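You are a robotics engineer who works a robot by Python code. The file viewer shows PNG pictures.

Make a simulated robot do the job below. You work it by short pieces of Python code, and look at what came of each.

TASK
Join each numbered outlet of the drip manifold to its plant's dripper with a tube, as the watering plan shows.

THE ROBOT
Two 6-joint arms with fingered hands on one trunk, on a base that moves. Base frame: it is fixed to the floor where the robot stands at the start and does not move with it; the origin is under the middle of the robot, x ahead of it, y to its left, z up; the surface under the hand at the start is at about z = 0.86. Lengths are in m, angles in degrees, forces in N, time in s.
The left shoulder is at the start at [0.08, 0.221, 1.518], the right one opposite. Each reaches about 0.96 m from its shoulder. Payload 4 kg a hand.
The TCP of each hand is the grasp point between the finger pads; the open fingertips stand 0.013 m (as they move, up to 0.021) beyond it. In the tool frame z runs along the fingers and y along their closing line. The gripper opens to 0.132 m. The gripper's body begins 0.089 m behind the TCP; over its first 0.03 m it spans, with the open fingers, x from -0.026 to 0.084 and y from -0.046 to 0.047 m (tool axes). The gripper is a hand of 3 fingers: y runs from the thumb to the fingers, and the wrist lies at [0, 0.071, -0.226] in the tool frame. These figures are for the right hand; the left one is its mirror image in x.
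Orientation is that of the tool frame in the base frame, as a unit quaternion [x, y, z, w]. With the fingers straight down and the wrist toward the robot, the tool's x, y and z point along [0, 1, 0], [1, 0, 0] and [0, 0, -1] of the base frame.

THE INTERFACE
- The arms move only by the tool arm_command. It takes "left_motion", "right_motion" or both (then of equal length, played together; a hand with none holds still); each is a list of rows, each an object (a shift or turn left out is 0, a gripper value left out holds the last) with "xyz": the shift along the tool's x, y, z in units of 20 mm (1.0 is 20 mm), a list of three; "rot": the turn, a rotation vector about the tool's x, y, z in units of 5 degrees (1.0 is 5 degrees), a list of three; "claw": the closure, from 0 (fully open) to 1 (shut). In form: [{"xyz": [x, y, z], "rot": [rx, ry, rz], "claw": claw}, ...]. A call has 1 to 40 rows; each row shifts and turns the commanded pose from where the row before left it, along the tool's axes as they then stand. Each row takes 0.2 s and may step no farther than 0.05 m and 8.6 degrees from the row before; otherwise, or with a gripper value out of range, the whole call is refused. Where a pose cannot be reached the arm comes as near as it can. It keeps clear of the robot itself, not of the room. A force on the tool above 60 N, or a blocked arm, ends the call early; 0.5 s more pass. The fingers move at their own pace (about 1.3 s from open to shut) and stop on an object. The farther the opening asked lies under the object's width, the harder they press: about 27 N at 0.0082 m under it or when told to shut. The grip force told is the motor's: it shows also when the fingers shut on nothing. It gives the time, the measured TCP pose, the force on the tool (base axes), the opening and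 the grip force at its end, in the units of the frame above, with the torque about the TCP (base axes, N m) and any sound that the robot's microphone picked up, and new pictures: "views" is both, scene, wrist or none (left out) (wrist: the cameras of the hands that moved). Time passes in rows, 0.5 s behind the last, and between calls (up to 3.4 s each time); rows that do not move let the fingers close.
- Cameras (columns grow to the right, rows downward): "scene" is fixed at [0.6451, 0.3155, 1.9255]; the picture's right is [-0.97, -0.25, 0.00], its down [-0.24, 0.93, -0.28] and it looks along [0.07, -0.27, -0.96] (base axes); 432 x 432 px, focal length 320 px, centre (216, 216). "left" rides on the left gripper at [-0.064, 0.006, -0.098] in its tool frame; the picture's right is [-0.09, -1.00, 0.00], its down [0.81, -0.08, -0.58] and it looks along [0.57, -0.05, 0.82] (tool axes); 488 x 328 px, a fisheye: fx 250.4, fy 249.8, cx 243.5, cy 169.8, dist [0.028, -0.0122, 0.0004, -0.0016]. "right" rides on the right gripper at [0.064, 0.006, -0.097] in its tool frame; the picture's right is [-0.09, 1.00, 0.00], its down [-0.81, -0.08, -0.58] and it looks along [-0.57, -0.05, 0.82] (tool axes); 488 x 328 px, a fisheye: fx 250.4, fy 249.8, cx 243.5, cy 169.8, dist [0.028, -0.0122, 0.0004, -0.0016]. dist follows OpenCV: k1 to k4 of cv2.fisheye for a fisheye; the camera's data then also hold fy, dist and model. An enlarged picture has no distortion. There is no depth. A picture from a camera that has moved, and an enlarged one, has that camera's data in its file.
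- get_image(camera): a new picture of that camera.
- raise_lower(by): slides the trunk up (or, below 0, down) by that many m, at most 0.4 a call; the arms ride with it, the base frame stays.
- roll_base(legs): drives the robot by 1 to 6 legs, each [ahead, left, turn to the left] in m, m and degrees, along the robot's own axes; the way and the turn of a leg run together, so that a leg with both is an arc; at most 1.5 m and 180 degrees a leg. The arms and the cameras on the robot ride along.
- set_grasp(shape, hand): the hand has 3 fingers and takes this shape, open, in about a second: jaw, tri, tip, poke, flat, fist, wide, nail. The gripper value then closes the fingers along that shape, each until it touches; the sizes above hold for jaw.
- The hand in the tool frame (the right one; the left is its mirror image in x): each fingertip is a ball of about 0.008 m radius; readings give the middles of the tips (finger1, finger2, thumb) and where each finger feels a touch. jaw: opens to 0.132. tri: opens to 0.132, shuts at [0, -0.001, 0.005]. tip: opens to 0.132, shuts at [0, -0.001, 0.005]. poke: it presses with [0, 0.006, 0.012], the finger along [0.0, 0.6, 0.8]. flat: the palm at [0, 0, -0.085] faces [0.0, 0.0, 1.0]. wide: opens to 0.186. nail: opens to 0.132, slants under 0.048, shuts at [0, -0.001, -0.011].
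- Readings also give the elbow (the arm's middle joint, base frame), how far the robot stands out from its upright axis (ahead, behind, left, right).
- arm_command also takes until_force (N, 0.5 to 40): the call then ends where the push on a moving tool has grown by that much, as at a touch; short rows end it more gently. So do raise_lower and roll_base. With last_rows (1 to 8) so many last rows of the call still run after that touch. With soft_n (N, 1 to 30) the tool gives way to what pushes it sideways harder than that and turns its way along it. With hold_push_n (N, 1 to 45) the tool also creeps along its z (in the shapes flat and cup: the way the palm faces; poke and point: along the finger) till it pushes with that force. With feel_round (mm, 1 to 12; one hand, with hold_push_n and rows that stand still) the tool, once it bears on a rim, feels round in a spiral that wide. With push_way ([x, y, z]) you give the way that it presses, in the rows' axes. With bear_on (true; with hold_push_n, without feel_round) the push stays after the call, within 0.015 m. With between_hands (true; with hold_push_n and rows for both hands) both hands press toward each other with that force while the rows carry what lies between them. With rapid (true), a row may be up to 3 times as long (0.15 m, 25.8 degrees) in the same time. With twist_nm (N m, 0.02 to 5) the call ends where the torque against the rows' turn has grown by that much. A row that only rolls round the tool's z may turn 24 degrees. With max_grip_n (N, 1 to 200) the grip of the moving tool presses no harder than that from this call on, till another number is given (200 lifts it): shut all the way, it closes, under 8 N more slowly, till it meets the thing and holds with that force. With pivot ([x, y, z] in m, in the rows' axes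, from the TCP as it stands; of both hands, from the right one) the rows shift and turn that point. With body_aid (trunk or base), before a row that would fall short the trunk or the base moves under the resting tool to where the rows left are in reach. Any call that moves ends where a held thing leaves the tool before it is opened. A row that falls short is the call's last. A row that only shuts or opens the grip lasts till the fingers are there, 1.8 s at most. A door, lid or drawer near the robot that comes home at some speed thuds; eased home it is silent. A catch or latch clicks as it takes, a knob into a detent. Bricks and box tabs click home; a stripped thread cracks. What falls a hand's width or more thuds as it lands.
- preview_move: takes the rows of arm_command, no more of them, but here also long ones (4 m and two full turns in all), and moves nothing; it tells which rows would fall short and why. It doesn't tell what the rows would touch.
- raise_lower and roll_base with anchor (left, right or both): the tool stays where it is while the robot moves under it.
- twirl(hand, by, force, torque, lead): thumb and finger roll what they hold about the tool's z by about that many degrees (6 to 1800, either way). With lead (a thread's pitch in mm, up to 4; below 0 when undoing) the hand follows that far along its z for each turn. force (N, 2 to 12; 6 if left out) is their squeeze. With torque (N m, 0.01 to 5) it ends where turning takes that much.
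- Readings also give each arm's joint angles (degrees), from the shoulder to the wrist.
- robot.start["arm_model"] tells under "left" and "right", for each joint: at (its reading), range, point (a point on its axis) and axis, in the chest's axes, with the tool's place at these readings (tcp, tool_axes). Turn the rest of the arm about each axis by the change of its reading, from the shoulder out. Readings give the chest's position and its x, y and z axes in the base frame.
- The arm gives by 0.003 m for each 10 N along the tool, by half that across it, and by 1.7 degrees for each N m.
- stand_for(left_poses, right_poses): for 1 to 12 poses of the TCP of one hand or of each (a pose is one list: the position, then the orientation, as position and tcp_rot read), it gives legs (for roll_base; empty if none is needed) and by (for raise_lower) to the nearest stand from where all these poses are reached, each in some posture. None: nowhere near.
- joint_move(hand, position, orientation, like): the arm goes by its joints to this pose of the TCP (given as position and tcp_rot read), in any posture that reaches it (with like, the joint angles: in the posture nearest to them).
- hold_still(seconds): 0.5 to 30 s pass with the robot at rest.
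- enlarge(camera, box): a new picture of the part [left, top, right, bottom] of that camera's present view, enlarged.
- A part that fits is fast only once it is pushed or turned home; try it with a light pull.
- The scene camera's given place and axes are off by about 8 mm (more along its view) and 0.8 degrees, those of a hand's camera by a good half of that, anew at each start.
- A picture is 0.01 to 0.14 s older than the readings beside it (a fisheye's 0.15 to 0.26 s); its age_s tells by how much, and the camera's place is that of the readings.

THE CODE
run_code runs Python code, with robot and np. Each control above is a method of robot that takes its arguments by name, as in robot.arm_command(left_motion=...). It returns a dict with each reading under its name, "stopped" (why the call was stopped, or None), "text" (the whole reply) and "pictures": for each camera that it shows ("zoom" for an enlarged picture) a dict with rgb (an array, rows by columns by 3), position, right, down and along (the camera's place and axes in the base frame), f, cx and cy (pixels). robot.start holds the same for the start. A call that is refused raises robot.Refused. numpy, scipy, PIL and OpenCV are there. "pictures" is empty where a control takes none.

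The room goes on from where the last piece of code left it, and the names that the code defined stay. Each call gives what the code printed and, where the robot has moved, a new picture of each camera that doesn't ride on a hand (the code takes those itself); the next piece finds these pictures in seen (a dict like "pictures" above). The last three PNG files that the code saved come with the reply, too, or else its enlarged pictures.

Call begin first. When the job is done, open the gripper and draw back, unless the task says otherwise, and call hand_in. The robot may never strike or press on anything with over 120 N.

Request:
begin()

```text
The code runs in /workdir/runs/start0.
time: 0.0
left_position: [0.7281, 0.221, 0.9869]
left_tcp_rot: [0.685, 0.685, 0.175, 0.176]
left_force: [0.1, 0.5, -0.2]
left_wrist_torque: [-0.01, 0.02, 0.0]
left_finger_gap: 0.1318
left_finger_force: 0.0
left_shape: jaw
left_fingertips: [[-0.0128, 0.0738, 0.0051], [0.0125, 0.0738, 0.0054], [-0.0004, -0.0748, 0.0039]]
left_joint angles: [0.0, 36.6, 0.0, 56.9, 0.0, -104.7, 0.0]
left_elbow: [0.3339, 0.2194, 1.2373]
right_position: [0.6636, -0.2164, 0.9853]
right_tcp_rot: [0.707, 0.707, 0.001, -0.002]
right_force: [0.2, -0.5, -0.4]
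right_wrist_torque: [0.02, 0.03, -0.02]
right_finger_gap: 0.1319
right_finger_force: 0.0
right_shape: jaw
right_fingertips: [[0.0118, 0.0736, 0.005], [-0.0114, 0.0742, 0.005], [-0.0002, -0.0749, 0.0041]]
right_joint angles: [-0.5, 55.0, 0.0, 20.9, 0.3, -115.8, 0.5]
right_elbow: [0.4094, -0.2169, 1.3331]
trunk travel left (down, up): [-0.77, 0.07]
robot x, y, heading: [0.0005, -0.0008, -0.1]
stands out: [0.807, 0.29, 0.293, 0.293]
chest position: [0.0053, 0.0004, 1.5186]
chest axes: [[1.0, 0.0, -0.0039], [0.0, 1.0, 0.0], [0.0039, 0.0, 1.0]]
at 0 s; pictures: scene
```

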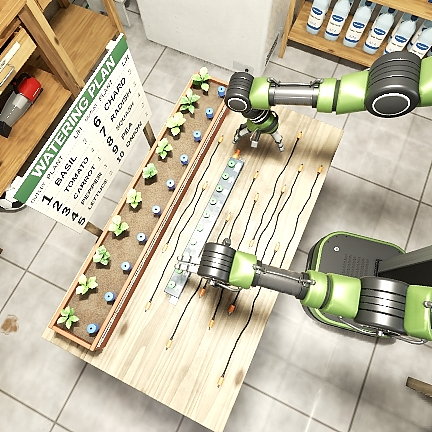

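```python
from PIL import Image
import json
print(robot.start.keys())
print(robot.start['arm_model'])
def sv(p,name):
    Image.fromarray(p['rgb'].astype(np.uint8)).save(name)
r=robot.enlarge(camera='scene',box=[10,30,170,240]); sv(r['pictures']['zoom'],'a.png')
print({k:v for k,v in r['pictures']['zoom'].items() if k!='rgb'}, r['pictures']['zoom']['rgb'].shape)
r=robot.get_image(camera='left'); sv(r['pictures']['left'],'b.png')
print({k:v for k,v in r['pictures']['left'].items() if k!='rgb'})
r=robot.get_image(camera='right'); sv(r['pictures']['right'],'c.png')
```

```text
dict_keys(['stopped', 'text', 'time', 'left_position', 'left_tcp_rot', 'left_force', 'left_wrist_torque', 'left_finger_gap', 'left_finger_force', 'left_shape', 'left_fingertips', 'left_joint angles', 'left_elbow', 'right_position', 'right_tcp_rot', 'right_force', 'right_wrist_torque', 'right_finger_gap', 'right_finger_force', 'right_shape', 'right_fingertips', 'right_joint angles', 'right_elbow', 'trunk travel left (down, up)', 'robot x, y, heading', 'stands out', 'chest position', 'chest axes', 'pictures', 'arm_model'])
{'left': {'at': [0.0, 36.6, 0.0, 56.86, 0.0, -104.65, 0.01], 'range': [[-107.0, 107.0], [-66.0, 124.0], [0.0, 0.0], [2.0, 147.0], [-164.0, 164.0], [-115.0, 115.0], [-172.0, 172.0]], 'point': [[0.0737, 0.2208, 0.104], [0.0741, 0.2208, 0.0004], [0.1415, 0.2208, -0.0896], [0.3292, 0.2208, -0.277], [0.4409, 0.2208, -0.3078], [0.673, 0.2208, -0.2929], [0.6597, 0.2208, -0.3616]], 'axis': [[-0.0039, 0.0, 1.0], [0.0, -1.0, 0.0], [0.0, 0.0, 0.0], [0.0, -1.0, 0.0], [-0.9979, 0.0, -0.0643], [0.0, -1.0, 0.0], [0.1903, 0.0, 0.9817]], 'slides': [False, False, False, False, False, False, False], 'tcp': [0.7206, 0.2208, -0.5244], 'tool_axes': [[-0.0002, 1.0, 0.0001], [0.8743, 0.0001, 0.4853], [0.4853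, 0.0002, -0.8743]]}, 'right': {'at': [-0.46, 55.02, 0.0, 20.87, 0.33, -115.76, 0.5], 'range': [[-107.0, 107.0], [-66.0, 124.0], [0.0, 0.0], [2.0, 147.0], [-164.0, 164.0], [-115.0, 115.0], [-172.0, 172.0]], 'point': [[0.0737, -0.2209, 0.104], [0.0741, -0.2209, 0.0004], [0.1665, -0.2201, -0.0637], [0.4038, -0.2182, -0.1822], [0.5009, -0.2174, -0.2453], [0.7267, -0.2156, -0.3011], [0.682, -0.2156, -0.355]], 'axis': [[0.0039, 0.0, -1.0], [0.0081, -1.0, 0.0], [0.0, 0.0, 0.0], [0.0081, -1.0, 0.0], [0.9707, 0.0079, -0.2401], [0.0067, -1.0, -0.0055], [-0.6381, 0.0, -0.7699]], 'slides': [False, False, False, False, False, False, False], 'tcp': [0.6573, -0.2156, -0.5272], 'tool_axes': [[0.0, 1.0, -0.0001], [1.0, 0.0, 0.0061], [0.0061, -0.0001, -1.0]]}}
{'position': array([0.6451, 0.3155, 1.9255]), 'right': array([-0.9683, -0.2498,  0.    ]), 'down': array([-0.2399,  0.9301, -0.278 ]), 'along': array([ 0.0694, -0.2692, -0.9606]), 'f': 657.3, 'cx': 444.3, 'cy': 382.6, 'age_s': 0.044} (432, 432, 3)
{'position': array([0.687 , 0.1565, 1.0765]), 'right': array([-0.8745, -0.0945, -0.4758]), 'down': array([-0.3425,  0.8148,  0.4678]), 'along': array([ 0.3435,  0.572 , -0.7449]), 'f': 250.4, 'cx': 243.5, 'cy': 169.8, 'fy': 249.8, 'dist': array([ 0.028 , -0.0122,  0.0004, -0.0016]), 'model': 'fisheye', 'age_s': 0.23}
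at 0 s; pictures: a.png, b.png, c.png
```

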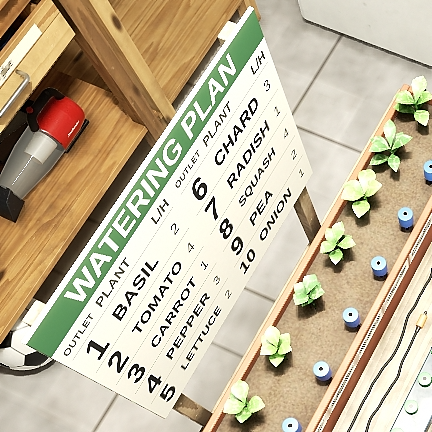

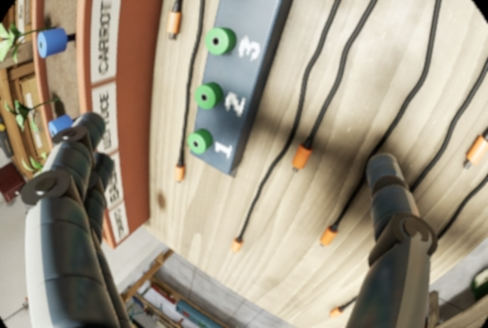

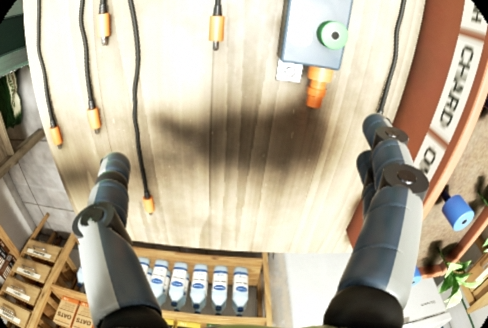

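```python
def zoom(cam,box,name=None,scale=2):
    r=robot.enlarge(camera=cam,box=box); p=r['pictures']['zoom']
    if name:
        im=Image.fromarray(p['rgb'].astype(np.uint8))
        im=im.resize((int(im.width*scale),int(im.height*scale)),Image.LANCZOS); im.save(name)
    return p
z1=zoom('scene',[140,60,350,270],'a.png')
z2=zoom('scene',[40,200,270,430],'b.png')
z3=zoom('scene',[20,120,130,230],'c.png')
```

```text
at 0 s; pictures: a.png, b.png, c.png
```

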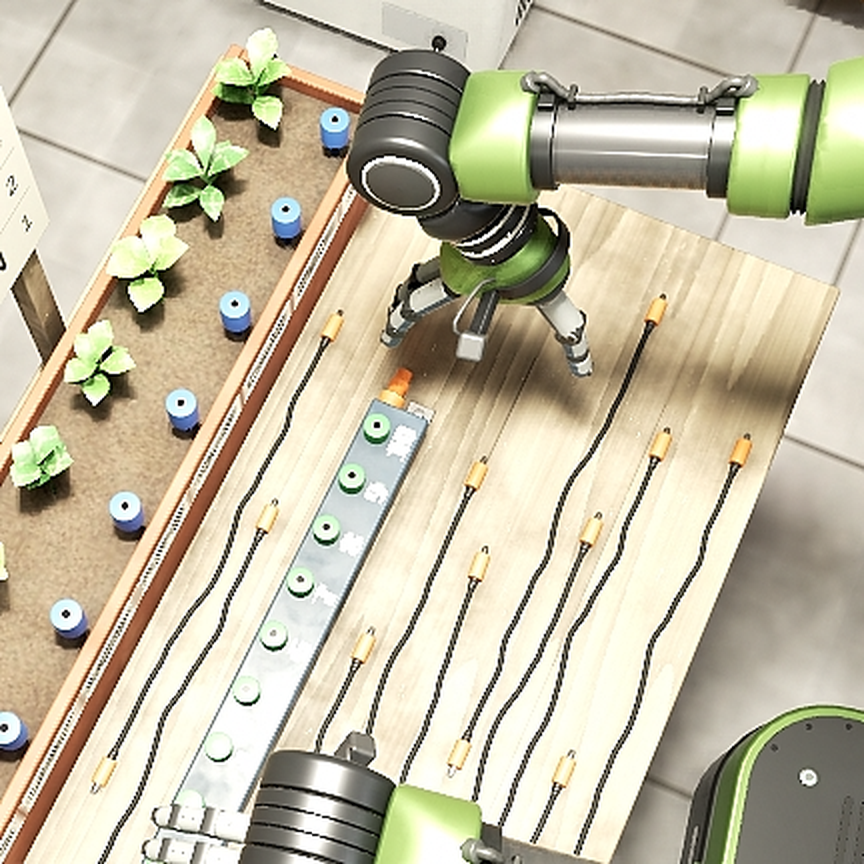

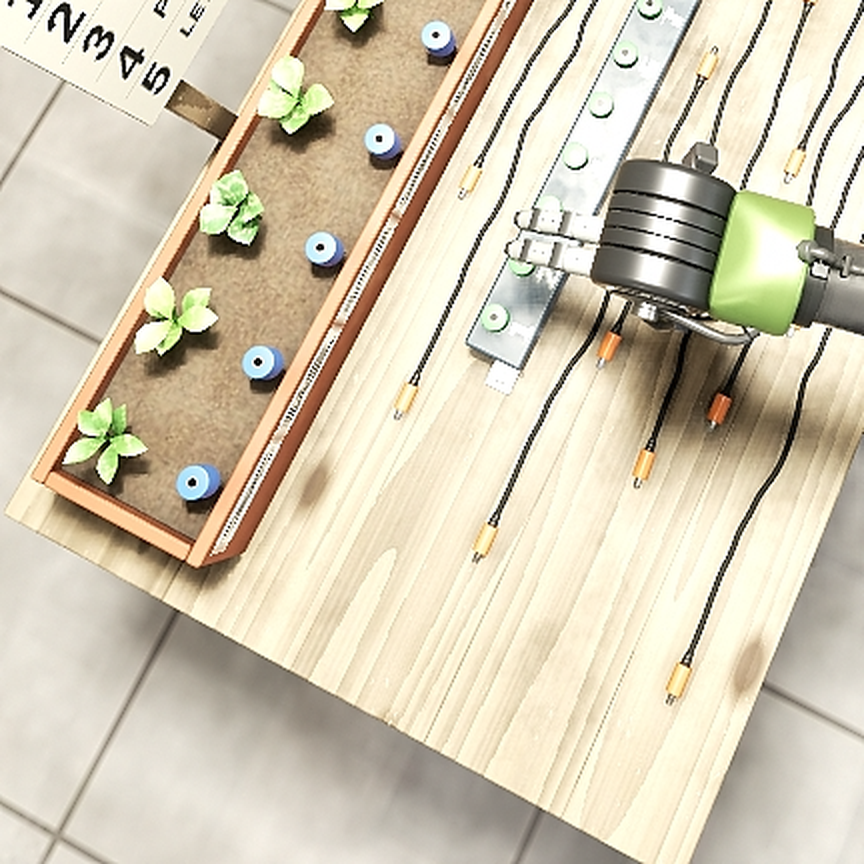

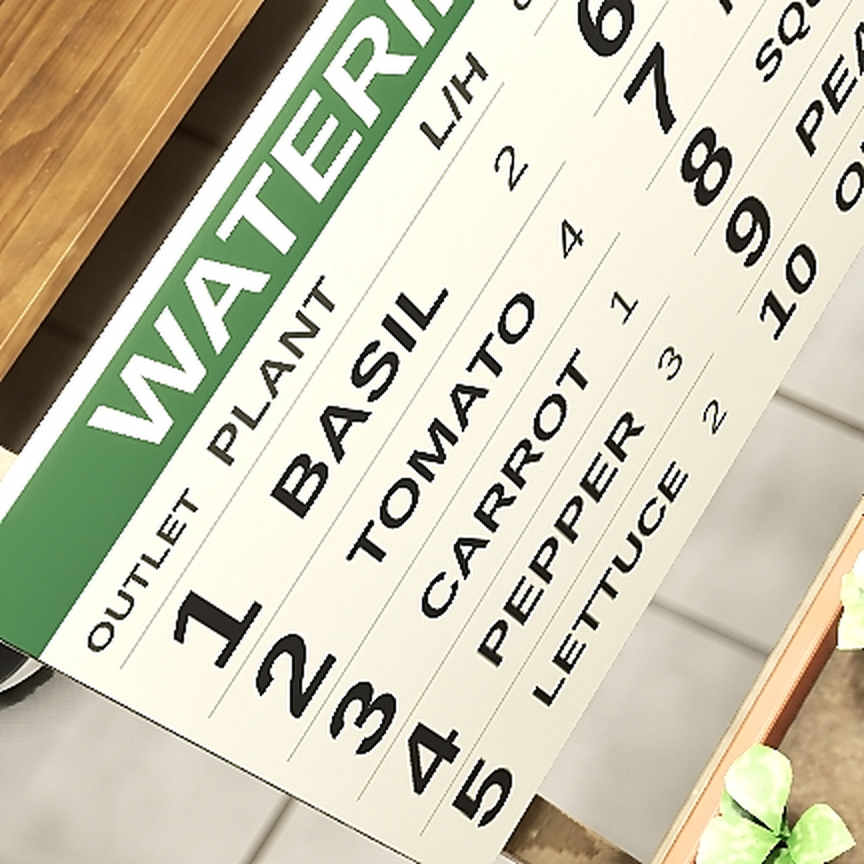

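```python
import cv2
from scipy.spatial.transform import Rotation as Rot
np.set_printoptions(precision=4,suppress=True,linewidth=150)
def proj(p,P):
    P=np.asarray(P,float); d=P-np.asarray(p['position'])
    x=d@np.asarray(p['right']); y=d@np.asarray(p['down']); z=d@np.asarray(p['along'])
    if p.get('model')=='fisheye':
        r=np.hypot(x,y); th=np.arctan2(r,z); k=p['dist']
        td=th*(1+k[0]*th**2+k[1]*th**4+k[2]*th**6+k[3]*th**8)
        s=td/np.maximum(r,1e-12)
        return np.stack([p['f']*x*s+p['cx'],p['fy']*y*s+p['cy']],-1)
    return np.stack([p['f']*x/z+p['cx'],p.get('fy',p['f'])*y/z+p['cy']],-1)
def ray(p,u,v):
    x=(u-p['cx'])/p['f']; y=(v-p['cy'])/p.get('fy',p['f'])
    if p.get('model')=='fisheye':
        td=np.hypot(x,y); th=td; k=p['dist']
        for i in range(20):
            th=td/(1+k[0]*th**2+k[1]*th**4+k[2]*th**6+k[3]*th**8)
        s=np.sin(th)/max(td,1e-12); d=np.array([x*s,y*s,np.cos(th)])
    else:
        d=np.array([x,y,1.0])
    D=d[0]*np.asarray(p['right'])+d[1]*np.asarray(p['down'])+d[2]*np.asarray(p['along'])
    return np.asarray(p['position'],float),D/np.linalg.norm(D)
def onz(p,u,v,z):
    o,d=ray(p,u,v); return o+d*(z-o[2])/d[2]
def tri(rays):
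    A=np.zeros((3,3));b=np.zeros(3)
    for o,d in rays:
        M=np.eye(3)-np.outer(d,d);A+=M;b+=M@o
    X=np.linalg.solve(A,b)
    return X,[float(np.linalg.norm(np.cross(X-o,d))) for o,d in rays]
def ortho(p,z,x0,x1,y0,y1,res=0.001):
    # picture: up = +x, left = +y
    xs=np.arange(x1,x0,-res); ys=np.arange(y1,y0,-res)
    X,Y=np.meshgrid(xs,ys,indexing='ij'); P=np.stack([X,Y,np.full_like(X,z)],-1)
    uv=proj(p,P).astype(np.float32)
    return cv2.remap(p['rgb'].astype(np.uint8),uv[...,0],uv[...,1],cv2.INTER_CUBIC)
def grid(im,x0,x1,y0,y1,res,step=0.1):
    im=im.copy()
    for x in np.arange(np.ceil(x0/step)*step,x1,step):
        r=int(round((x1-x)/res)); cv2.line(im,(0,r),(12,r),(255,0,0),1); cv2.putText(im,'%.2f'%x,(14,r+4),0,0.4,(255,0,0),1)
    for y in np.arange(np.ceil(y0/step)*step,y1,step):
        c=int(round((y1-y)/res)); cv2.line(im,(c,0),(c,12),(255,0,0),1); cv2.putText(im,'%.2f'%y,(c-15,24),0,0.4,(255,0,0),1)
    return im
def mosaic(z=0.86,x0=0.3,x1=1.2,y0=-0.65,y1=0.7,res=0.001):
    acc=None
    for u in (30,135,240):
        for v in (55,145,235,325):
            p=robot.enlarge(camera='scene',box=[u,v,u+107,v+107])['pictures']['zoom']
            im=ortho(p,z,x0,x1,y0,y1,res)
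            q=dict(p); q['rgb']=np.full_like(p['rgb'],255); m=ortho(q,z,x0,x1,y0,y1,res).min(-1)>250
            if acc is None: acc=np.zeros_like(im)
            acc[m]=im[m]
    return grid(acc,x0,x1,y0,y1,res)
Image.fromarray(mosaic()).save('a.png')
```

```text
at 0 s; pictures: a.png
```

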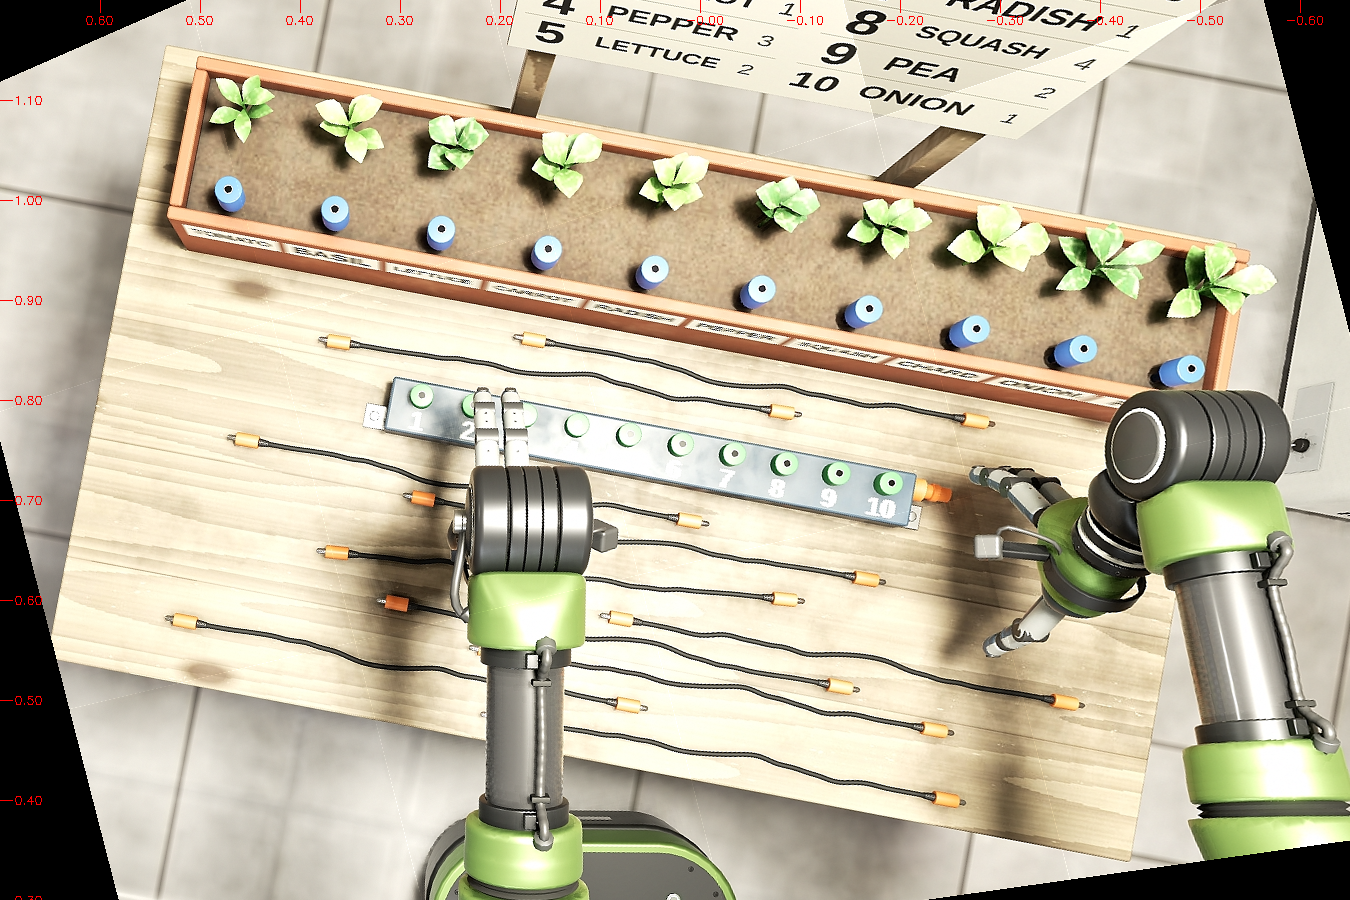

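```python
import time
AM=robot.start['arm_model']
S={'r':robot.start}
def upd(r):
    if 'left_position' in r: S['r']=r
    return r
def pose(h,r=None):
    r=r or S['r']; return np.array(r[h+'_position'],float),Rot.from_quat(r[h+'_tcp_rot']).as_matrix()
def chest(r=None):
    r=r or S['r']; return np.array(r['chest position'],float),np.array(r['chest axes'],float).T
IDX=[0,1,3,4,5,6]
def rodr(a,t):
    K=np.array([[0,-a[2],a[1]],[a[2],0,-a[0]],[-a[1],a[0],0]]); return np.eye(3)+np.sin(t)*K+(1-np.cos(t))*K@K
MD={}
for h in ('left','right'):
    m=AM[h]; ax=np.array(m['axis'])[IDX]; ax/=np.linalg.norm(ax,axis=1)[:,None]
    MD[h]=dict(at=np.array(m['at'])[IDX],rng=np.array(m['range'])[IDX],pt=np.array(m['point'])[IDX],ax=ax,tcp=np.array(m['tcp']),R=Rot.from_matrix(np.array(m['tool_axes']).T).as_matrix())
def fk(h,q,full=False):
    m=MD[h]; R=np.eye(3); t=np.zeros(3); pts=[];axs=[]
    for i in range(6):
        pts.append(R@m['pt'][i]+t); axs.append(R@m['ax'][i])
        Ri=rodr(m['ax'][i],np.radians(q[i]-m['at'][i])); ti=m['pt'][i]-Ri@m['pt'][i]
        t=R@ti+t; R=R@Ri
    p=R@m['tcp']+t; Rt=R@m['R']
    return (p,Rt,np.array(pts),np.array(axs)) if full else (p,Rt)
def ik(h,p,R,q0,ch=None,it=60):
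    cp,cR=ch or chest(); pc=cR.T@(np.asarray(p)-cp); Rc=cR.T@R
    q=np.array(q0,float); m=MD[h]
    for k in range(it):
        pp,RR,pts,axs=fk(h,q,True)
        e=np.r_[pc-pp,0.3*Rot.from_matrix(Rc@RR.T).as_rotvec()]
        if np.linalg.norm(e)<1e-4: return q,0.0
        J=np.vstack([np.cross(axs,pp-pts).T,0.3*axs.T])
        dq=np.linalg.solve(J.T@J+1e-4*np.eye(6),J.T@e); s=np.abs(dq).max()
        if s>0.4: dq*=0.4/s
        q=np.clip(q+np.degrees(dq),m['rng'][:,0],m['rng'][:,1])
    return q,float(np.linalg.norm(e))
def iks(h,p,R,ch=None):
    out=[]
    for r5 in (-120,-40,40,120):
        for w in (-60,60):
            for r7 in (-110,0,110):
                q,e=ik(h,p,R,[0,30,60,r5,w,r7],ch,it=30)
                if e<1e-3 and not any(np.abs(q-o).max()<3 for o in out): out.append(q)
    return out
def margin(h,q):
    r=MD[h]['rng']; return float(np.minimum(q-r[:,0],r[:,1]-q).min())
def qnow(h): return np.array(S['r'][h+'_joint angles'])[IDX]
for h in ('left','right'):
    p,R=fk(h,qnow(h)); cp,cR=chest(); print(cR@p+cp,pose(h)[0])
for sh in ('tri','tip','nail','jaw'):
    r=upd(robot.set_grasp(shape=sh,hand='right')); print(sh,r['right_fingertips'],r['right_finger_gap'])
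    for c in (0.7,0.85,1.0):
        r=upd(robot.arm_command(right_motion=[{'claw':c}],views='wrist')); print(c,r['right_fingertips'],r['right_finger_gap'])
        if c==0.85: globals()['im_'+sh]=r['pictures']['right']['rgb']
Image.fromarray(np.vstack([np.hstack([im_tri,im_tip]),np.hstack([im_nail,im_jaw])]).astype(np.uint8)).save('a.png')
print(r['text'])
```

```text
[0.7238 0.2212 0.9916] [0.7281 0.221  0.9869]
[ 0.6604 -0.2149  0.9888] [ 0.6636 -0.2164  0.9853]
tri [[0.0118, 0.0736, 0.005], [-0.0114, 0.0742, 0.005], [-0.0002, -0.0749, 0.0041]] 0.1319
0.7 [[0.0118, 0.0274, 0.0056], [-0.0117, 0.0271, 0.0051], [-0.001, -0.0295, 0.0045]] 0.0398
0.85 [[0.0117, 0.0188, 0.0045], [-0.0125, 0.0187, 0.0052], [0.0005, -0.0196, 0.0033]] 0.0195
1.0 [[0.0121, 0.0022, 0.0027], [-0.0124, 0.0021, 0.0027], [0.0003, 0.0017, 0.0003]] 0.0
tip [[0.0117, 0.0643, 0.0095], [-0.0123, 0.0642, 0.009], [0.0, -0.0697, 0.0061]] 0.131
0.7 [[0.0116, 0.0266, 0.0054], [-0.0131, 0.0283, 0.0051], [-0.0001, -0.0286, 0.0034]] 0.0387
0.85 [[0.0119, 0.0172, 0.005], [-0.0125, 0.0178, 0.0048], [-0.0001, -0.0182, 0.0039]] 0.0195
1.0 [[0.0116, -0.0005, 0.0038], [-0.0118, 0.0003, 0.0031], [0.0002, -0.001, -0.0004]] 0.0
nail [[0.0117, 0.0668, 0.0076], [-0.0125, 0.068, 0.0073], [-0.0006, -0.0682, 0.0069]] 0.1308
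0.7 [[0.0119, 0.0276, -0.0113], [-0.0127, 0.028, -0.0113], [-0.0005, -0.0291, -0.0109]] 0.0389
0.85 [[0.0116, 0.0179, -0.0107], [-0.0119, 0.0186, -0.0112], [-0.0004, -0.0184, -0.0119]] 0.0198
1.0 [[0.0121, 0.0025, -0.0124], [-0.0118, 0.0027, -0.0132], [-0.0002, -0.0017, -0.0164]] 0.0003
jaw [[0.0116, 0.0677, 0.0063], [-0.0124, 0.068, 0.0067], [-0.0001, -0.0723, 0.0046]] 0.1302
0.7 [[0.0114, 0.0268, 0.0049], [-0.0118, 0.0274, 0.0053], [-0.0003, -0.029, 0.0044]] 0.0391
0.85 [[0.0121, 0.0169, 0.0046], [-0.0117, 0.017, 0.0051], [-0.0001, -0.019, 0.0043]] 0.0199
1.0 [[0.0114, 0.0013, 0.004], [-0.012, 0.0015, 0.0039], [0.0001, -0.0022, 0.0007]] 0.0001
time: 26.1
left_position: [0.7277, 0.2212, 0.9866]
left_tcp_rot: [0.685, 0.685, 0.174, 0.174]
left_force: [-0.4, -0.6, 0.3]
left_mean force: [0.0, -0.13, -0.07]
left_wrist_torque: [-0.02, -0.03, -0.02]
left_finger_gap: 0.1318
left_finger_force: 0.1
left_shape: jaw
left_fingertips: [[-0.0128, 0.0738, 0.0051], [0.0125, 0.0738, 0.0054], [-0.0004, -0.0748, 0.0039]]
left_joint angles: [0.0, 36.6, 0.0, 56.8, 0.0, -104.7, 0.0]
left_elbow: [0.3343, 0.2217, 1.2395]
right_position: [0.6635, -0.2164, 0.9851]
right_tcp_rot: [0.707, 0.707, 0.0, -0.002]
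right_force: [-0.1, -0.5, -0.5]
right_mean force: [0.03, 0.0, 0.1]
right_wrist_torque: [0.01, -0.02, -0.02]
right_finger_gap: 0.0001
right_finger_force: 27.0
right_shape: jaw
right_fingertips: [[0.0114, 0.0013, 0.004], [-0.012, 0.0015, 0.0039], [0.0001, -0.0022, 0.0007]]
right_joint angles: [-0.5, 55.4, 0.0, 20.0, 0.3, -115.4, 0.5]
right_elbow: [0.4093, -0.2175, 1.3372]
right joints allow a turn about the tool's z of: [170.0, -170.0]
trunk travel left (down, up): [-0.77, 0.07]
robot x, y, heading: [0.0005, -0.0008, -0.1]
stands out: [0.807, 0.29, 0.293, 0.293]
chest position: [0.0053, 0.0004, 1.5186]
chest axes: [[1.0, 0.0, -0.0039], [0.0, 1.0, 0.0], [0.0039, 0.0, 1.0]]
at 26 s; pictures: scene, a.png
```

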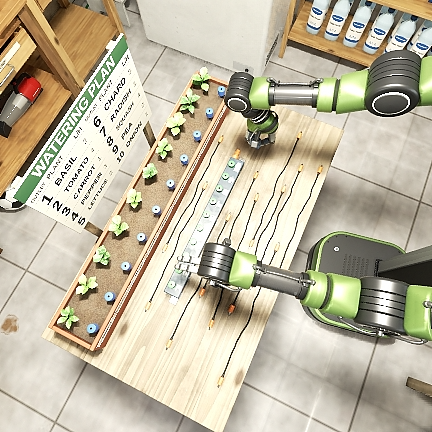

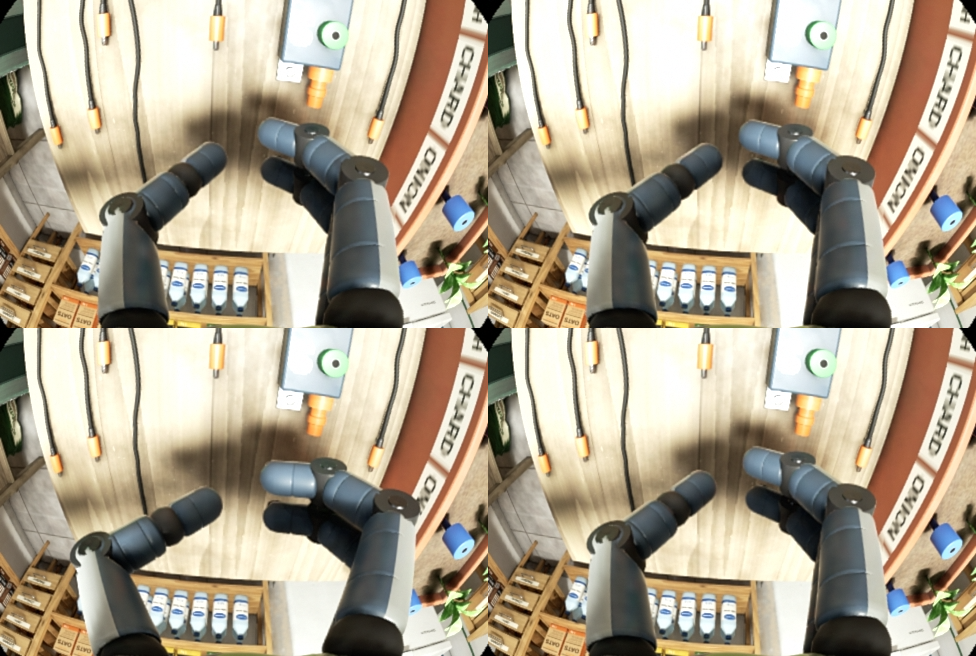

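```python
from scipy.spatial.transform import Slerp
def rows_for(p0,R0,wps,step=0.03,dang=6.0,nmin=1,n=None):
    rows=[];p,R=p0,R0
    for (p1,R1) in wps:
        p1=np.asarray(p1,float); rv=Rot.from_matrix(R.T@R1).as_rotvec()
        k=n or max(nmin,int(np.ceil(max(np.linalg.norm(p1-p)/step,np.degrees(np.linalg.norm(rv))/dang))))
        dp=(p1-p)/k; dR=Rot.from_rotvec(rv/k).as_matrix()
        for i in range(k):
            rows.append({'xyz':(R.T@dp/0.02).tolist(),'rot':(np.degrees(rv/k)/5).tolist()}); R=R@dR
        p=p1;R=R1
    return rows
def cmd(h,rows,**kw):
    r=upd(robot.arm_command(**{h+'_motion':rows},**kw))
    if r['stopped']: print('STOP',h,r['stopped'])
    return r
def perr(h,p,R):
    p0,R0=pose(h); return np.linalg.norm(p0-p),np.degrees(np.linalg.norm(Rot.from_matrix(R0.T@R).as_rotvec()))
def goto(h,p,R=None,claw=None,step=0.03,dang=6.0,check=True,**kw):
    p0,R0=pose(h); R=R0 if R is None else R
    rows=rows_for(p0,R0,[(p,R)],step,dang)
    if claw is not None: rows[0]['claw']=claw
    for i in range(0,len(rows),40):
        r=cmd(h,rows[i:i+40],**kw)
        if r['stopped']: break
    e=perr(h,p,R)
    if check and (e[0]>0.004 or e[1]>2): print('goto err',h,np.round(e,4))
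    return r
def Rzy(z,y):
    z=np.array(z,float);z/=np.linalg.norm(z);y=np.array(y,float);y-=z*(y@z);y/=np.linalg.norm(y)
    return np.stack([np.cross(y,z),y,z],1)
UP=np.array([0,0,1.])
def hv(deg): return np.array([np.cos(np.radians(deg)),np.sin(np.radians(deg)),0])
def Rins(h,yaw,tilt=0):
    # horizontal hand, camera on top, fingers toward yaw, tilt = fingers below the horizon
    z=hv(yaw)*np.cos(np.radians(tilt))-UP*np.sin(np.radians(tilt))
    y=hv(yaw-90) if h=='right' else hv(yaw+90)
    return Rzy(z,y)
def Rpick(h,ayaw,tilt=0):
    # ayaw: direction of the spigot; camera on the tube side
    z=-UP*np.cos(np.radians(tilt))+hv(ayaw)*np.sin(np.radians(tilt))
    y=hv(ayaw+90) if h=='right' else hv(ayaw-90)
    return Rzy(z,y)
print(Rins('right',0),Rpick('right',-90),Rpick('left',90),sep='\n')
def show(h,p,R,dz=0,dx=0,dy=0):
    ch=(np.array([0.0053+dx,0.0004+dy,1.5186+dz]),chest()[1])
    s=iks(h,p,R,ch)
    out=[]
    for q in s:
        pts=fk(h,q,True)[2]; out.append('%s m%.0f elb z%.2f'%(np.round(q).astype(int),margin(h,q),pts[2][2]+ch[0][2]))
    return ' | '.join(out)
for dz in (0,-0.12,-0.24):
    print('dz',dz)
    for nm,p,R in [('pickR far',[0.78,-0.28,0.87],Rpick('right',-100)),('pickR mid',[0.6,-0.1,0.87],Rpick('right',-100)),('pickR near',[0.42,-0.25,0.87],Rpick('right',-100)),('pickL mid',[0.65,0.1,0.87],Rpick('right',80)),
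      ('out yaw-10',[0.75,0.0,0.93],Rins('right',-10)),('out yaw30',[0.75,0.0,0.93],Rins('right',30)),('drip yaw30',[0.9,0.0,0.99],Rins('right',30)),('drip yaw70',[0.9,0.0,0.99],Rins('right',70))]:
        print(' ',nm,show('right',p,R,dz,0.08))
```

```text
[[-0.  0.  1.]
 [ 0. -1.  0.]
 [ 1.  0.  0.]]
[[ 0.  1.  0.]
 [ 1.  0. -0.]
 [-0.  0. -1.]]
[[-0.  1.  0.]
 [ 1.  0.  0.]
 [ 0.  0. -1.]]
dz 0
  pickR far 
  pickR mid 
  pickR near 
  pickL mid [ -38   28   49  -36  -54 -116] m47 elb z1.21 | [-38  28  49 144  54  64] m20 elb z1.21
  out yaw-10 [-28  21  28  -3  41  92] m26 elb z1.18
  out yaw30 
  drip yaw30 
  drip yaw70 
dz -0.12
  pickR far 
  pickR mid 
  pickR near 
  pickL mid [ -38   25   75  -30  -73 -130] m42 elb z1.08 | [-38  25  75 150  73  50] m14 elb z1.08
  out yaw-10 [-28   6  74 -11  11 100] m72 elb z1.03
  out yaw30 [ -6  11  68  96 -64 -13] m51 elb z1.04 | [ -6  11  68 -84  64 167] m5 elb z1.04
  drip yaw30 [ -5  40  31  98 -67 -21] m29 elb z1.14 | [ -5  40  31 -82  67 159] m13 elb z1.14
  drip yaw70 
dz -0.24
  pickR far 
  pickR mid 
  pickR near 
  pickL mid [ -38   29   89  -29  -89 -139] m26 elb z0.97 | [-38  29  89 151  89  41] m13 elb z0.97
  out yaw-10 [-28   3  97  11 -10  80] m50 elb z0.91
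  out yaw30 [ -6   8  91  85 -64  10] m51 elb z0.91 | [  -6    8   91  -94   64 -170] m2 elb z0.91
  drip yaw30 [ -5  33  63  87 -66   8] m49 elb z0.99
  drip yaw70
at 26 s; pictures: none, as the robot has not moved
```

```python
z1=zoom('right',[170,0,270,100],'a.png')
z2=zoom('right',[260,0,390,130],'b.png')
z3=zoom('left',[0,0,200,200],'c.png')
print({k:v for k,v in z1.items() if k!='rgb'},z1['rgb'].shape)
```

```text
{'position': array([ 0.6726, -0.1529,  1.0837]), 'right': array([ 0.9957, -0.0928, -0.0041]), 'down': array([-0.0735, -0.8136,  0.5767]), 'along': array([-0.0569, -0.5739, -0.817 ]), 'f': 907.6, 'cx': 349.0, 'cy': 748.2, 'age_s': 0.229} (488, 488, 3)
at 26 s; pictures: a.png, b.png, c.png
```

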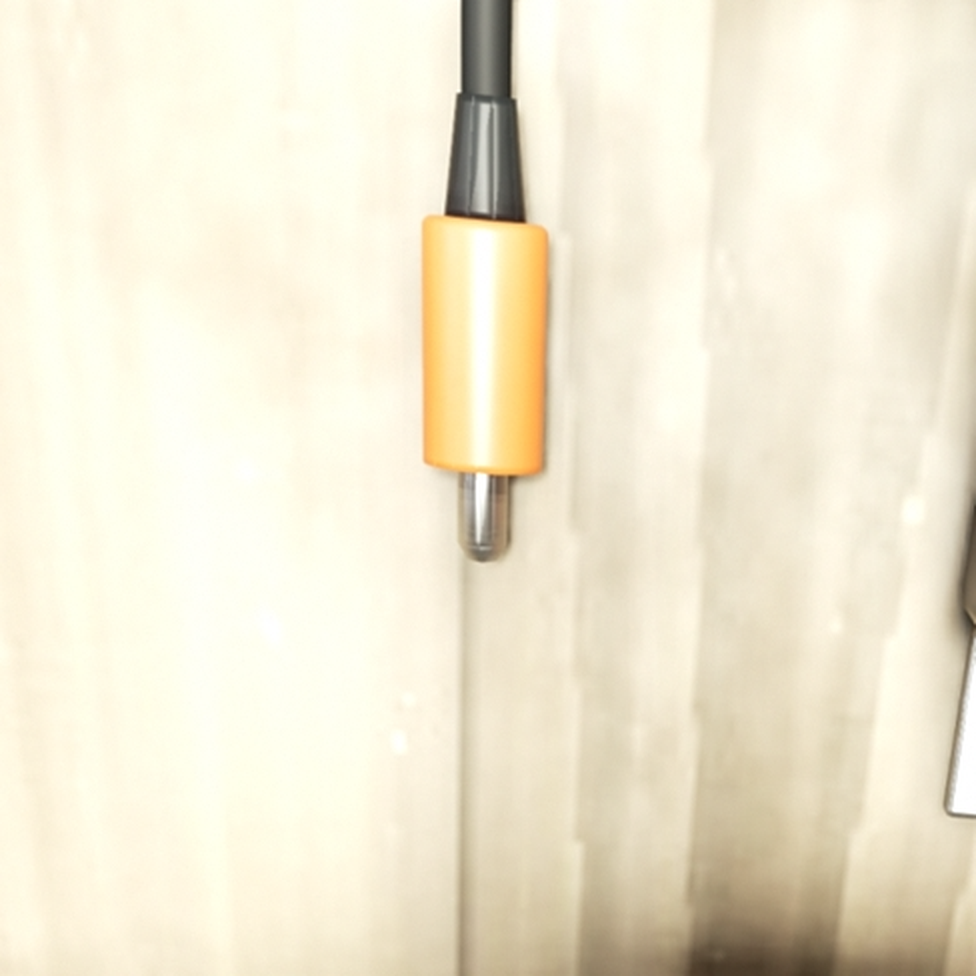

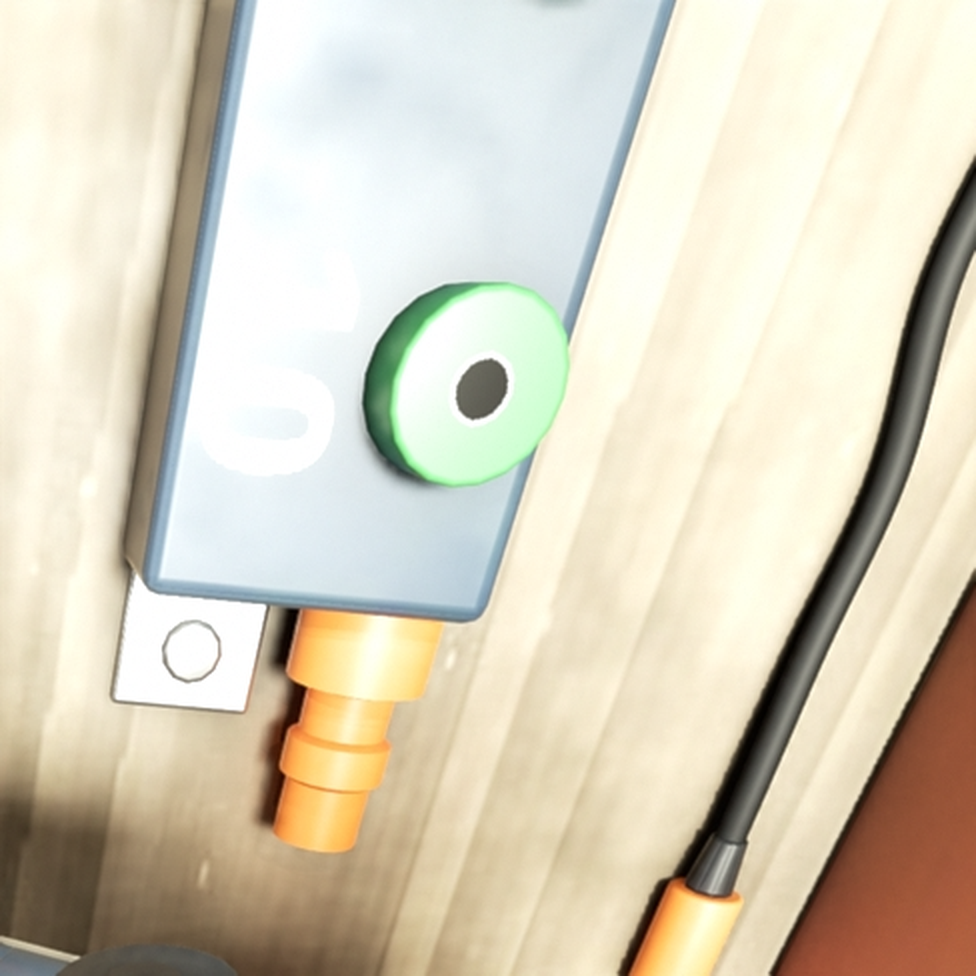

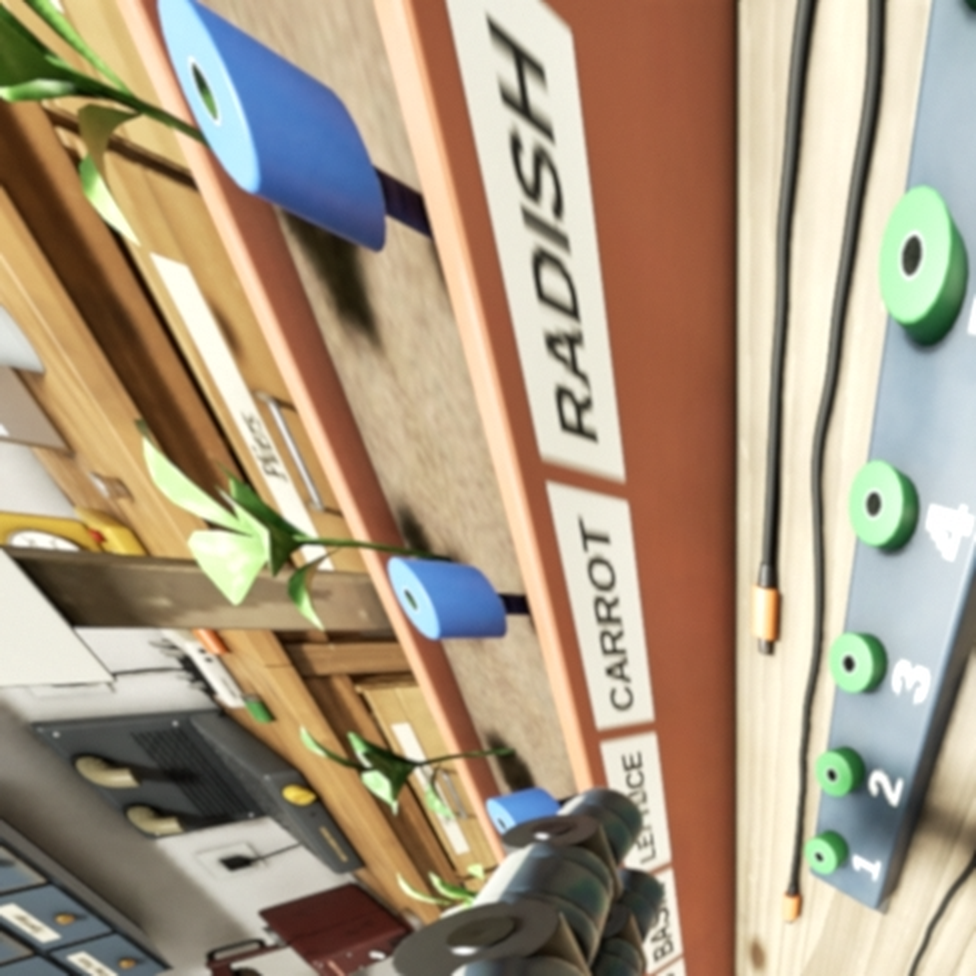

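```python
def wfk(h,q,ch=None):
    cp,cR=ch or chest(); p,R,pts,axs=fk(h,q,True); return cR@p+cp,cR@R,pts@cR.T+cp
def jplan(h,p,R,like=None,verbose=True):
    q0=qnow(h)
    if like is None:
        q1,e=ik(h,p,R,q0)
        sols=[q1] if e<1e-3 else []
        sols+=iks(h,p,R); like=q0
    else:
        q1,e=ik(h,p,R,like); sols=[q1] if e<1e-3 else iks(h,p,R)
    if not sols: raise Exception('no ik')
    q1=min(sols,key=lambda s:np.abs(s-np.array(like)).sum())
    n=max(2,int(np.ceil(np.abs(q1-q0).max()/4)))
    pa,Ra=pose(h); pm,Rm,_=wfk(h,q0); dp0=pa-pm; dr0=Rot.from_matrix(Ra@Rm.T).as_rotvec()
    wps=[];zs=[]
    for i in range(1,n+1):
        t=i/n; pp,RR,pts=wfk(h,q0+(q1-q0)*t)
        wps.append((pp+dp0*(1-t),Rot.from_rotvec(dr0*(1-t)).as_matrix()@RR)); zs.append([pp[2],pts[4][2],pts[2][2]])
    wps[-1]=(np.array(p,float),R)
    if verbose: print(h,'q',np.round(q0),'->',np.round(q1),'min z tcp/wrist/elbow',np.min(zs,0),'xy range',np.min([w[0][:2] for w in wps],0),np.max([w[0][:2] for w in wps],0))
    return wps
def follow(h,wps,claw=None,step=0.035,dang=7.5,**kw):
    p0,R0=pose(h); rows=rows_for(p0,R0,wps,step,dang)
    if claw is not None: rows[0]['claw']=claw
    for i in range(0,len(rows),40):
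        r=cmd(h,rows[i:i+40],**kw)
        if r['stopped']: break
    e=perr(h,*wps[-1])
    if e[0]>0.004 or e[1]>2: print('follow err',h,np.round(e,4))
    return r
wR=jplan('right',[0.62,-0.42,1.12],Rins('right',25,25),like=[0,10,70,90,-60,0])
wL=jplan('left',[0.62,0.55,1.12],Rins('left',-25,25),like=[0,10,70,90,-60,0])
```

```text
right q [  -0.   55.   20.    0. -115.    0.] -> [  42.   22.   79.   74. -112.   21.] min z tcp/wrist/elbow [0.9813 1.2025 1.1863] xy range [ 0.62 -0.42] [ 0.6814 -0.225 ]
Traceback (most recent call last):
  File "code7", line 33, in <module>
    wL=jplan('left',[0.62,0.55,1.12],Rins('left',-25,25),like=[0,10,70,90,-60,0])
  File "code7", line 12, in jplan
    if not sols: raise Exception('no ik')
                 ^^^^^^^^^^^^^^^^^^^^^^^^
Exception: no ik
at 26 s; pictures: none, as the robot has not moved
```

```python
wR=jplan('right',[0.62,-0.42,1.12],Rins('right',5,25),like=[0,10,70,90,-60,0])
wL=jplan('left',[0.62,0.52,1.12],Rins('left',5,25),like=[0,10,70,90,-60,0])
follow('right',wR,claw=0.6); print(qnow('right'))
follow('left',wL,claw=0.6); print(qnow('left'))
print(pose('right'),pose('left'))
Image.fromarray(mosaic()).save('a.png')
pl=robot.get_image(camera='left')['pictures']['left'];pr=robot.get_image(camera='right')['pictures']['right']
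Image.fromarray(np.hstack([pl['rgb'],pr['rgb']]).astype(np.uint8)).resize((1464,492)).save('b.png')
```

```text
right q [  -0.   55.   20.    0. -115.    0.] -> [ 40.  11.  95.  71. -93.  33.] min z tcp/wrist/elbow [0.9697 1.1918 1.1578] xy range [ 0.62 -0.42] [ 0.6972 -0.2254]
left q [   0.   37.   57.    0. -105.    0.] -> [ 47.  16.  88.  70. -89.  32.] min z tcp/wrist/elbow [0.9911 1.2133 1.1694] xy range [0.62   0.2373] [0.7277 0.52  ]
follow err right [0.0041 0.3193]
[ 40.5  10.3  96.8  71.5 -93.9  33.2]
[ 47.3  16.1  88.2  70.8 -89.9  31.7]
(array([ 0.6176, -0.4198,  1.1237]), array([[ 0.4161,  0.0881,  0.9051],
       [ 0.0364, -0.9961,  0.0803],
       [ 0.9086, -0.0005, -0.4177]])) (array([0.6193, 0.523 , 1.12  ]), array([[-0.4159, -0.0887,  0.9051],
       [-0.0391,  0.9961,  0.0797],
       [-0.9086, -0.0023, -0.4178]]))
at 35 s; pictures: scene, a.png, b.png
```

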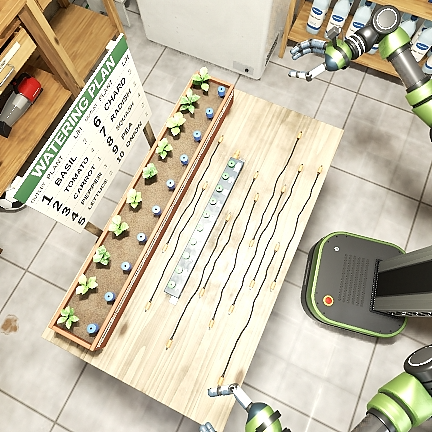

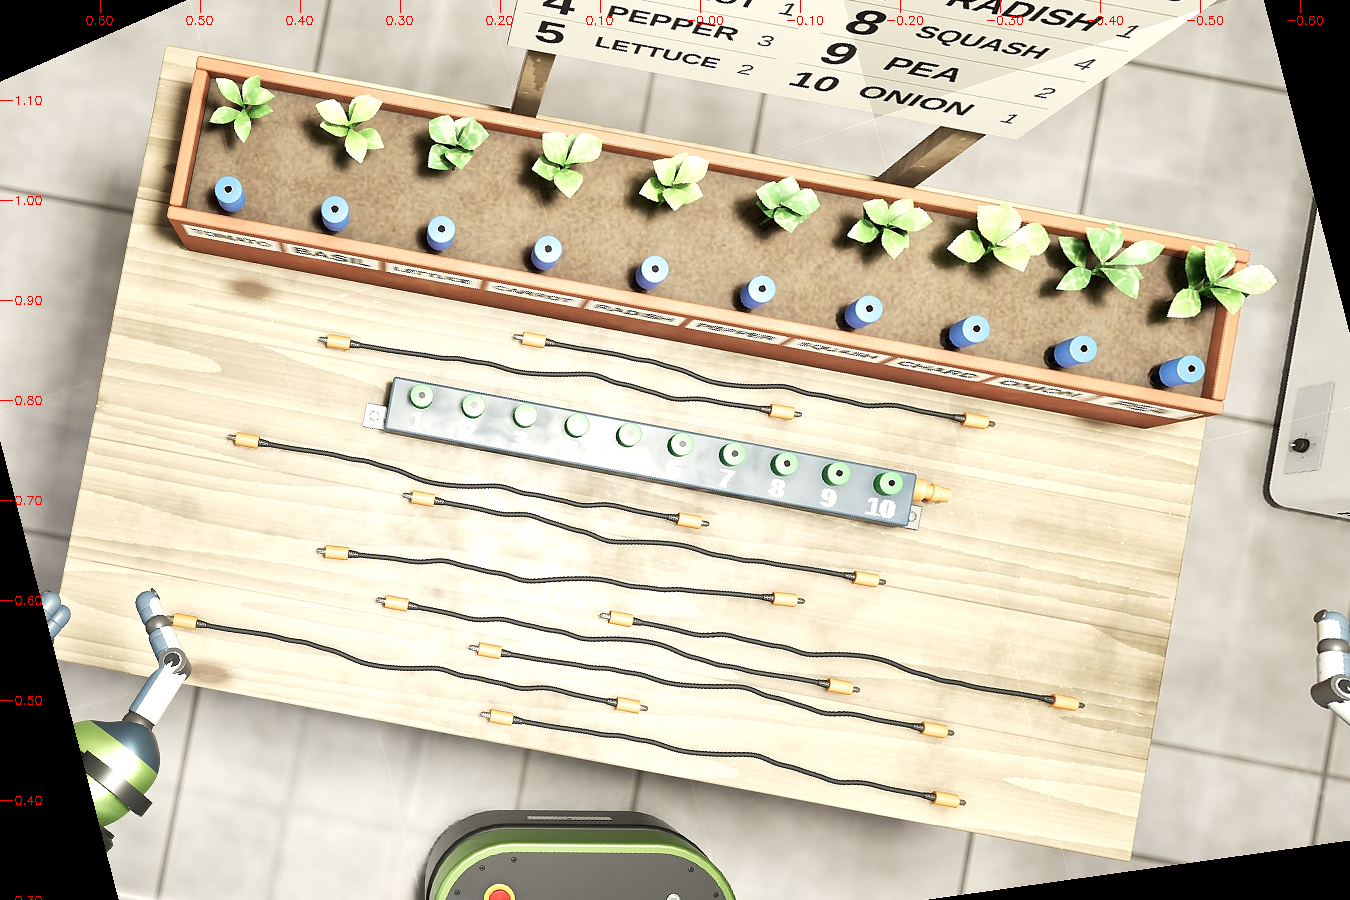

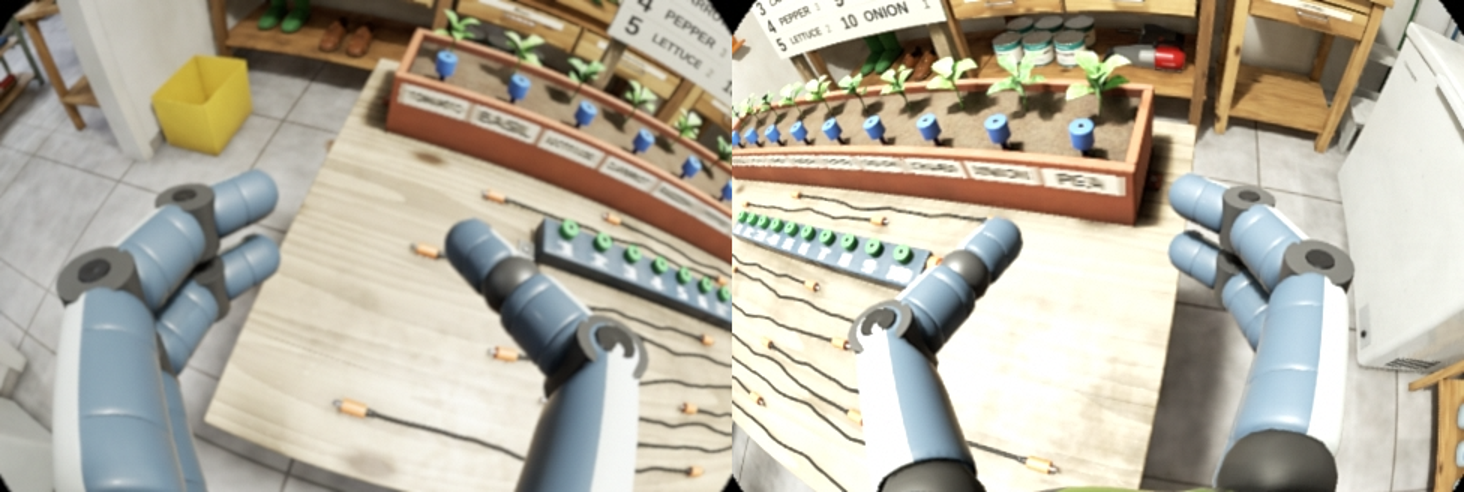

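```python
CAL={c:np.zeros(6) for c in ('scene','left','right')}
def corr(p,cam,c=None):
    c=CAL[cam] if c is None else c
    R=np.stack([p['right'],p['down'],p['along']],1); R=Rot.from_matrix(R).as_matrix()
    q=dict(p); q['position']=np.asarray(p['position'])+R@c[:3]; R2=R@Rot.from_rotvec(c[3:]).as_matrix()
    q['right'],q['down'],q['along']=R2.T; q['cam']=cam; q['raw']={k:v for k,v in p.items() if k!='rgb'}
    return q
def pic(cam): return corr(robot.get_image(camera=cam)['pictures'][cam],cam)
def look(base,P,half=0.025,minpx=None):
    cam=base['cam']; u,v=proj(base,P); d=np.linalg.norm(np.asarray(P)-base['position'])
    H,W=base['rgb'].shape[:2]
    s=max(base['f']*half/d*1.15,minpx or (36 if cam=='scene' else 30))
    if not(3<u<W-3 and 3<v<H-3): return None
    box=[int(max(0,u-s)),int(max(0,v-s)),int(min(W,u+s+1)),int(min(H,v+s+1))]
    try: return corr(robot.enlarge(camera=cam,box=box)['pictures']['zoom'],cam)
    except robot.Refused as e:
        print('refused',e); return None
def patch(p,P,half=0.02,res=0.0002):
    return ortho(p,P[2],P[0]-half,P[0]+half,P[1]-half,P[1]+half,res)
def tile(ims,nc):
    h,w=ims[0].shape[:2]; ims=[i if i is not None else np.zeros((h,w,3),np.uint8) for i in ims]
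    ims=ims+[np.zeros((h,w,3),np.uint8)]*((-len(ims))%nc)
    return np.vstack([np.hstack([cv2.resize(i,(w,h)) for i in ims[k:k+nc]]) for k in range(0,len(ims),nc)])
def save(im,n='a.png'): Image.fromarray(im.astype(np.uint8)).save(n)
sc=pic('scene'); pl=pic('left'); pr=pic('right')
def m2w(c,r): return np.array([1.2-r*0.001,0.7-c*0.001,0.86])
def sray(c,r):
    d=m2w(c,r)-sc['position']; return sc['position'],d/np.linalg.norm(d)
print('out1',tri([sray(421,395),ray(pl,570/1.5,228/1.5)]))
print('out10',tri([sray(891,483),ray(pr,(902-732)/1.5,251/1.5)]))
print('d1',tri([sray(228,189),ray(pl,447/1.5,55/1.5)]))
print('d10',tri([sray(1191,369),ray(pr,(1082-732)/1.5,124/1.5)]))
```

```text
out1 (array([0.8024, 0.2869, 0.9199]), [0.00861590055890447, 0.008615900558904217])
out10 (array([ 0.7256, -0.1732,  0.9102]), [0.01300386396985602, 0.013003863969856285])
d1 (array([0.9628, 0.4559, 1.0057]), [0.0054941013788458925, 0.005494101378845845])
d10 (array([ 0.808 , -0.384 ,  1.0065]), [0.0037403740420360603, 0.003740374042036109])
at 35 s; pictures: none, as the robot has not moved
```

```python
w=jplan('right',[0.64,-0.15,1.10],Rins('right',15,15)); follow('right',w,claw=0.0)
pr2=pic('right'); save(cv2.resize(pr2['rgb'],None,fx=2.5,fy=2.5,interpolation=cv2.INTER_CUBIC),'a.png')
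save(cv2.resize(pr['rgb'],None,fx=2.5,fy=2.5,interpolation=cv2.INTER_CUBIC),'b.png')
print(pose('right'),S['r']['chest position'])
```

```text
right q [ 40.  10.  97.  72. -94.  33.] -> [  8.  -1. 100.  73. -67.  25.] min z tcp/wrist/elbow [1.1    1.1584 1.1416] xy range [ 0.6287 -0.3894] [ 0.6513 -0.15  ]
(array([ 0.6399, -0.1502,  1.0976]), array([[ 0.2539,  0.2551,  0.933 ],
       [ 0.0696, -0.9669,  0.2454],
       [ 0.9647,  0.0027, -0.2633]])) [0.0036, 0.0007, 1.5179]
at 39 s; pictures: scene, a.png, b.png
```

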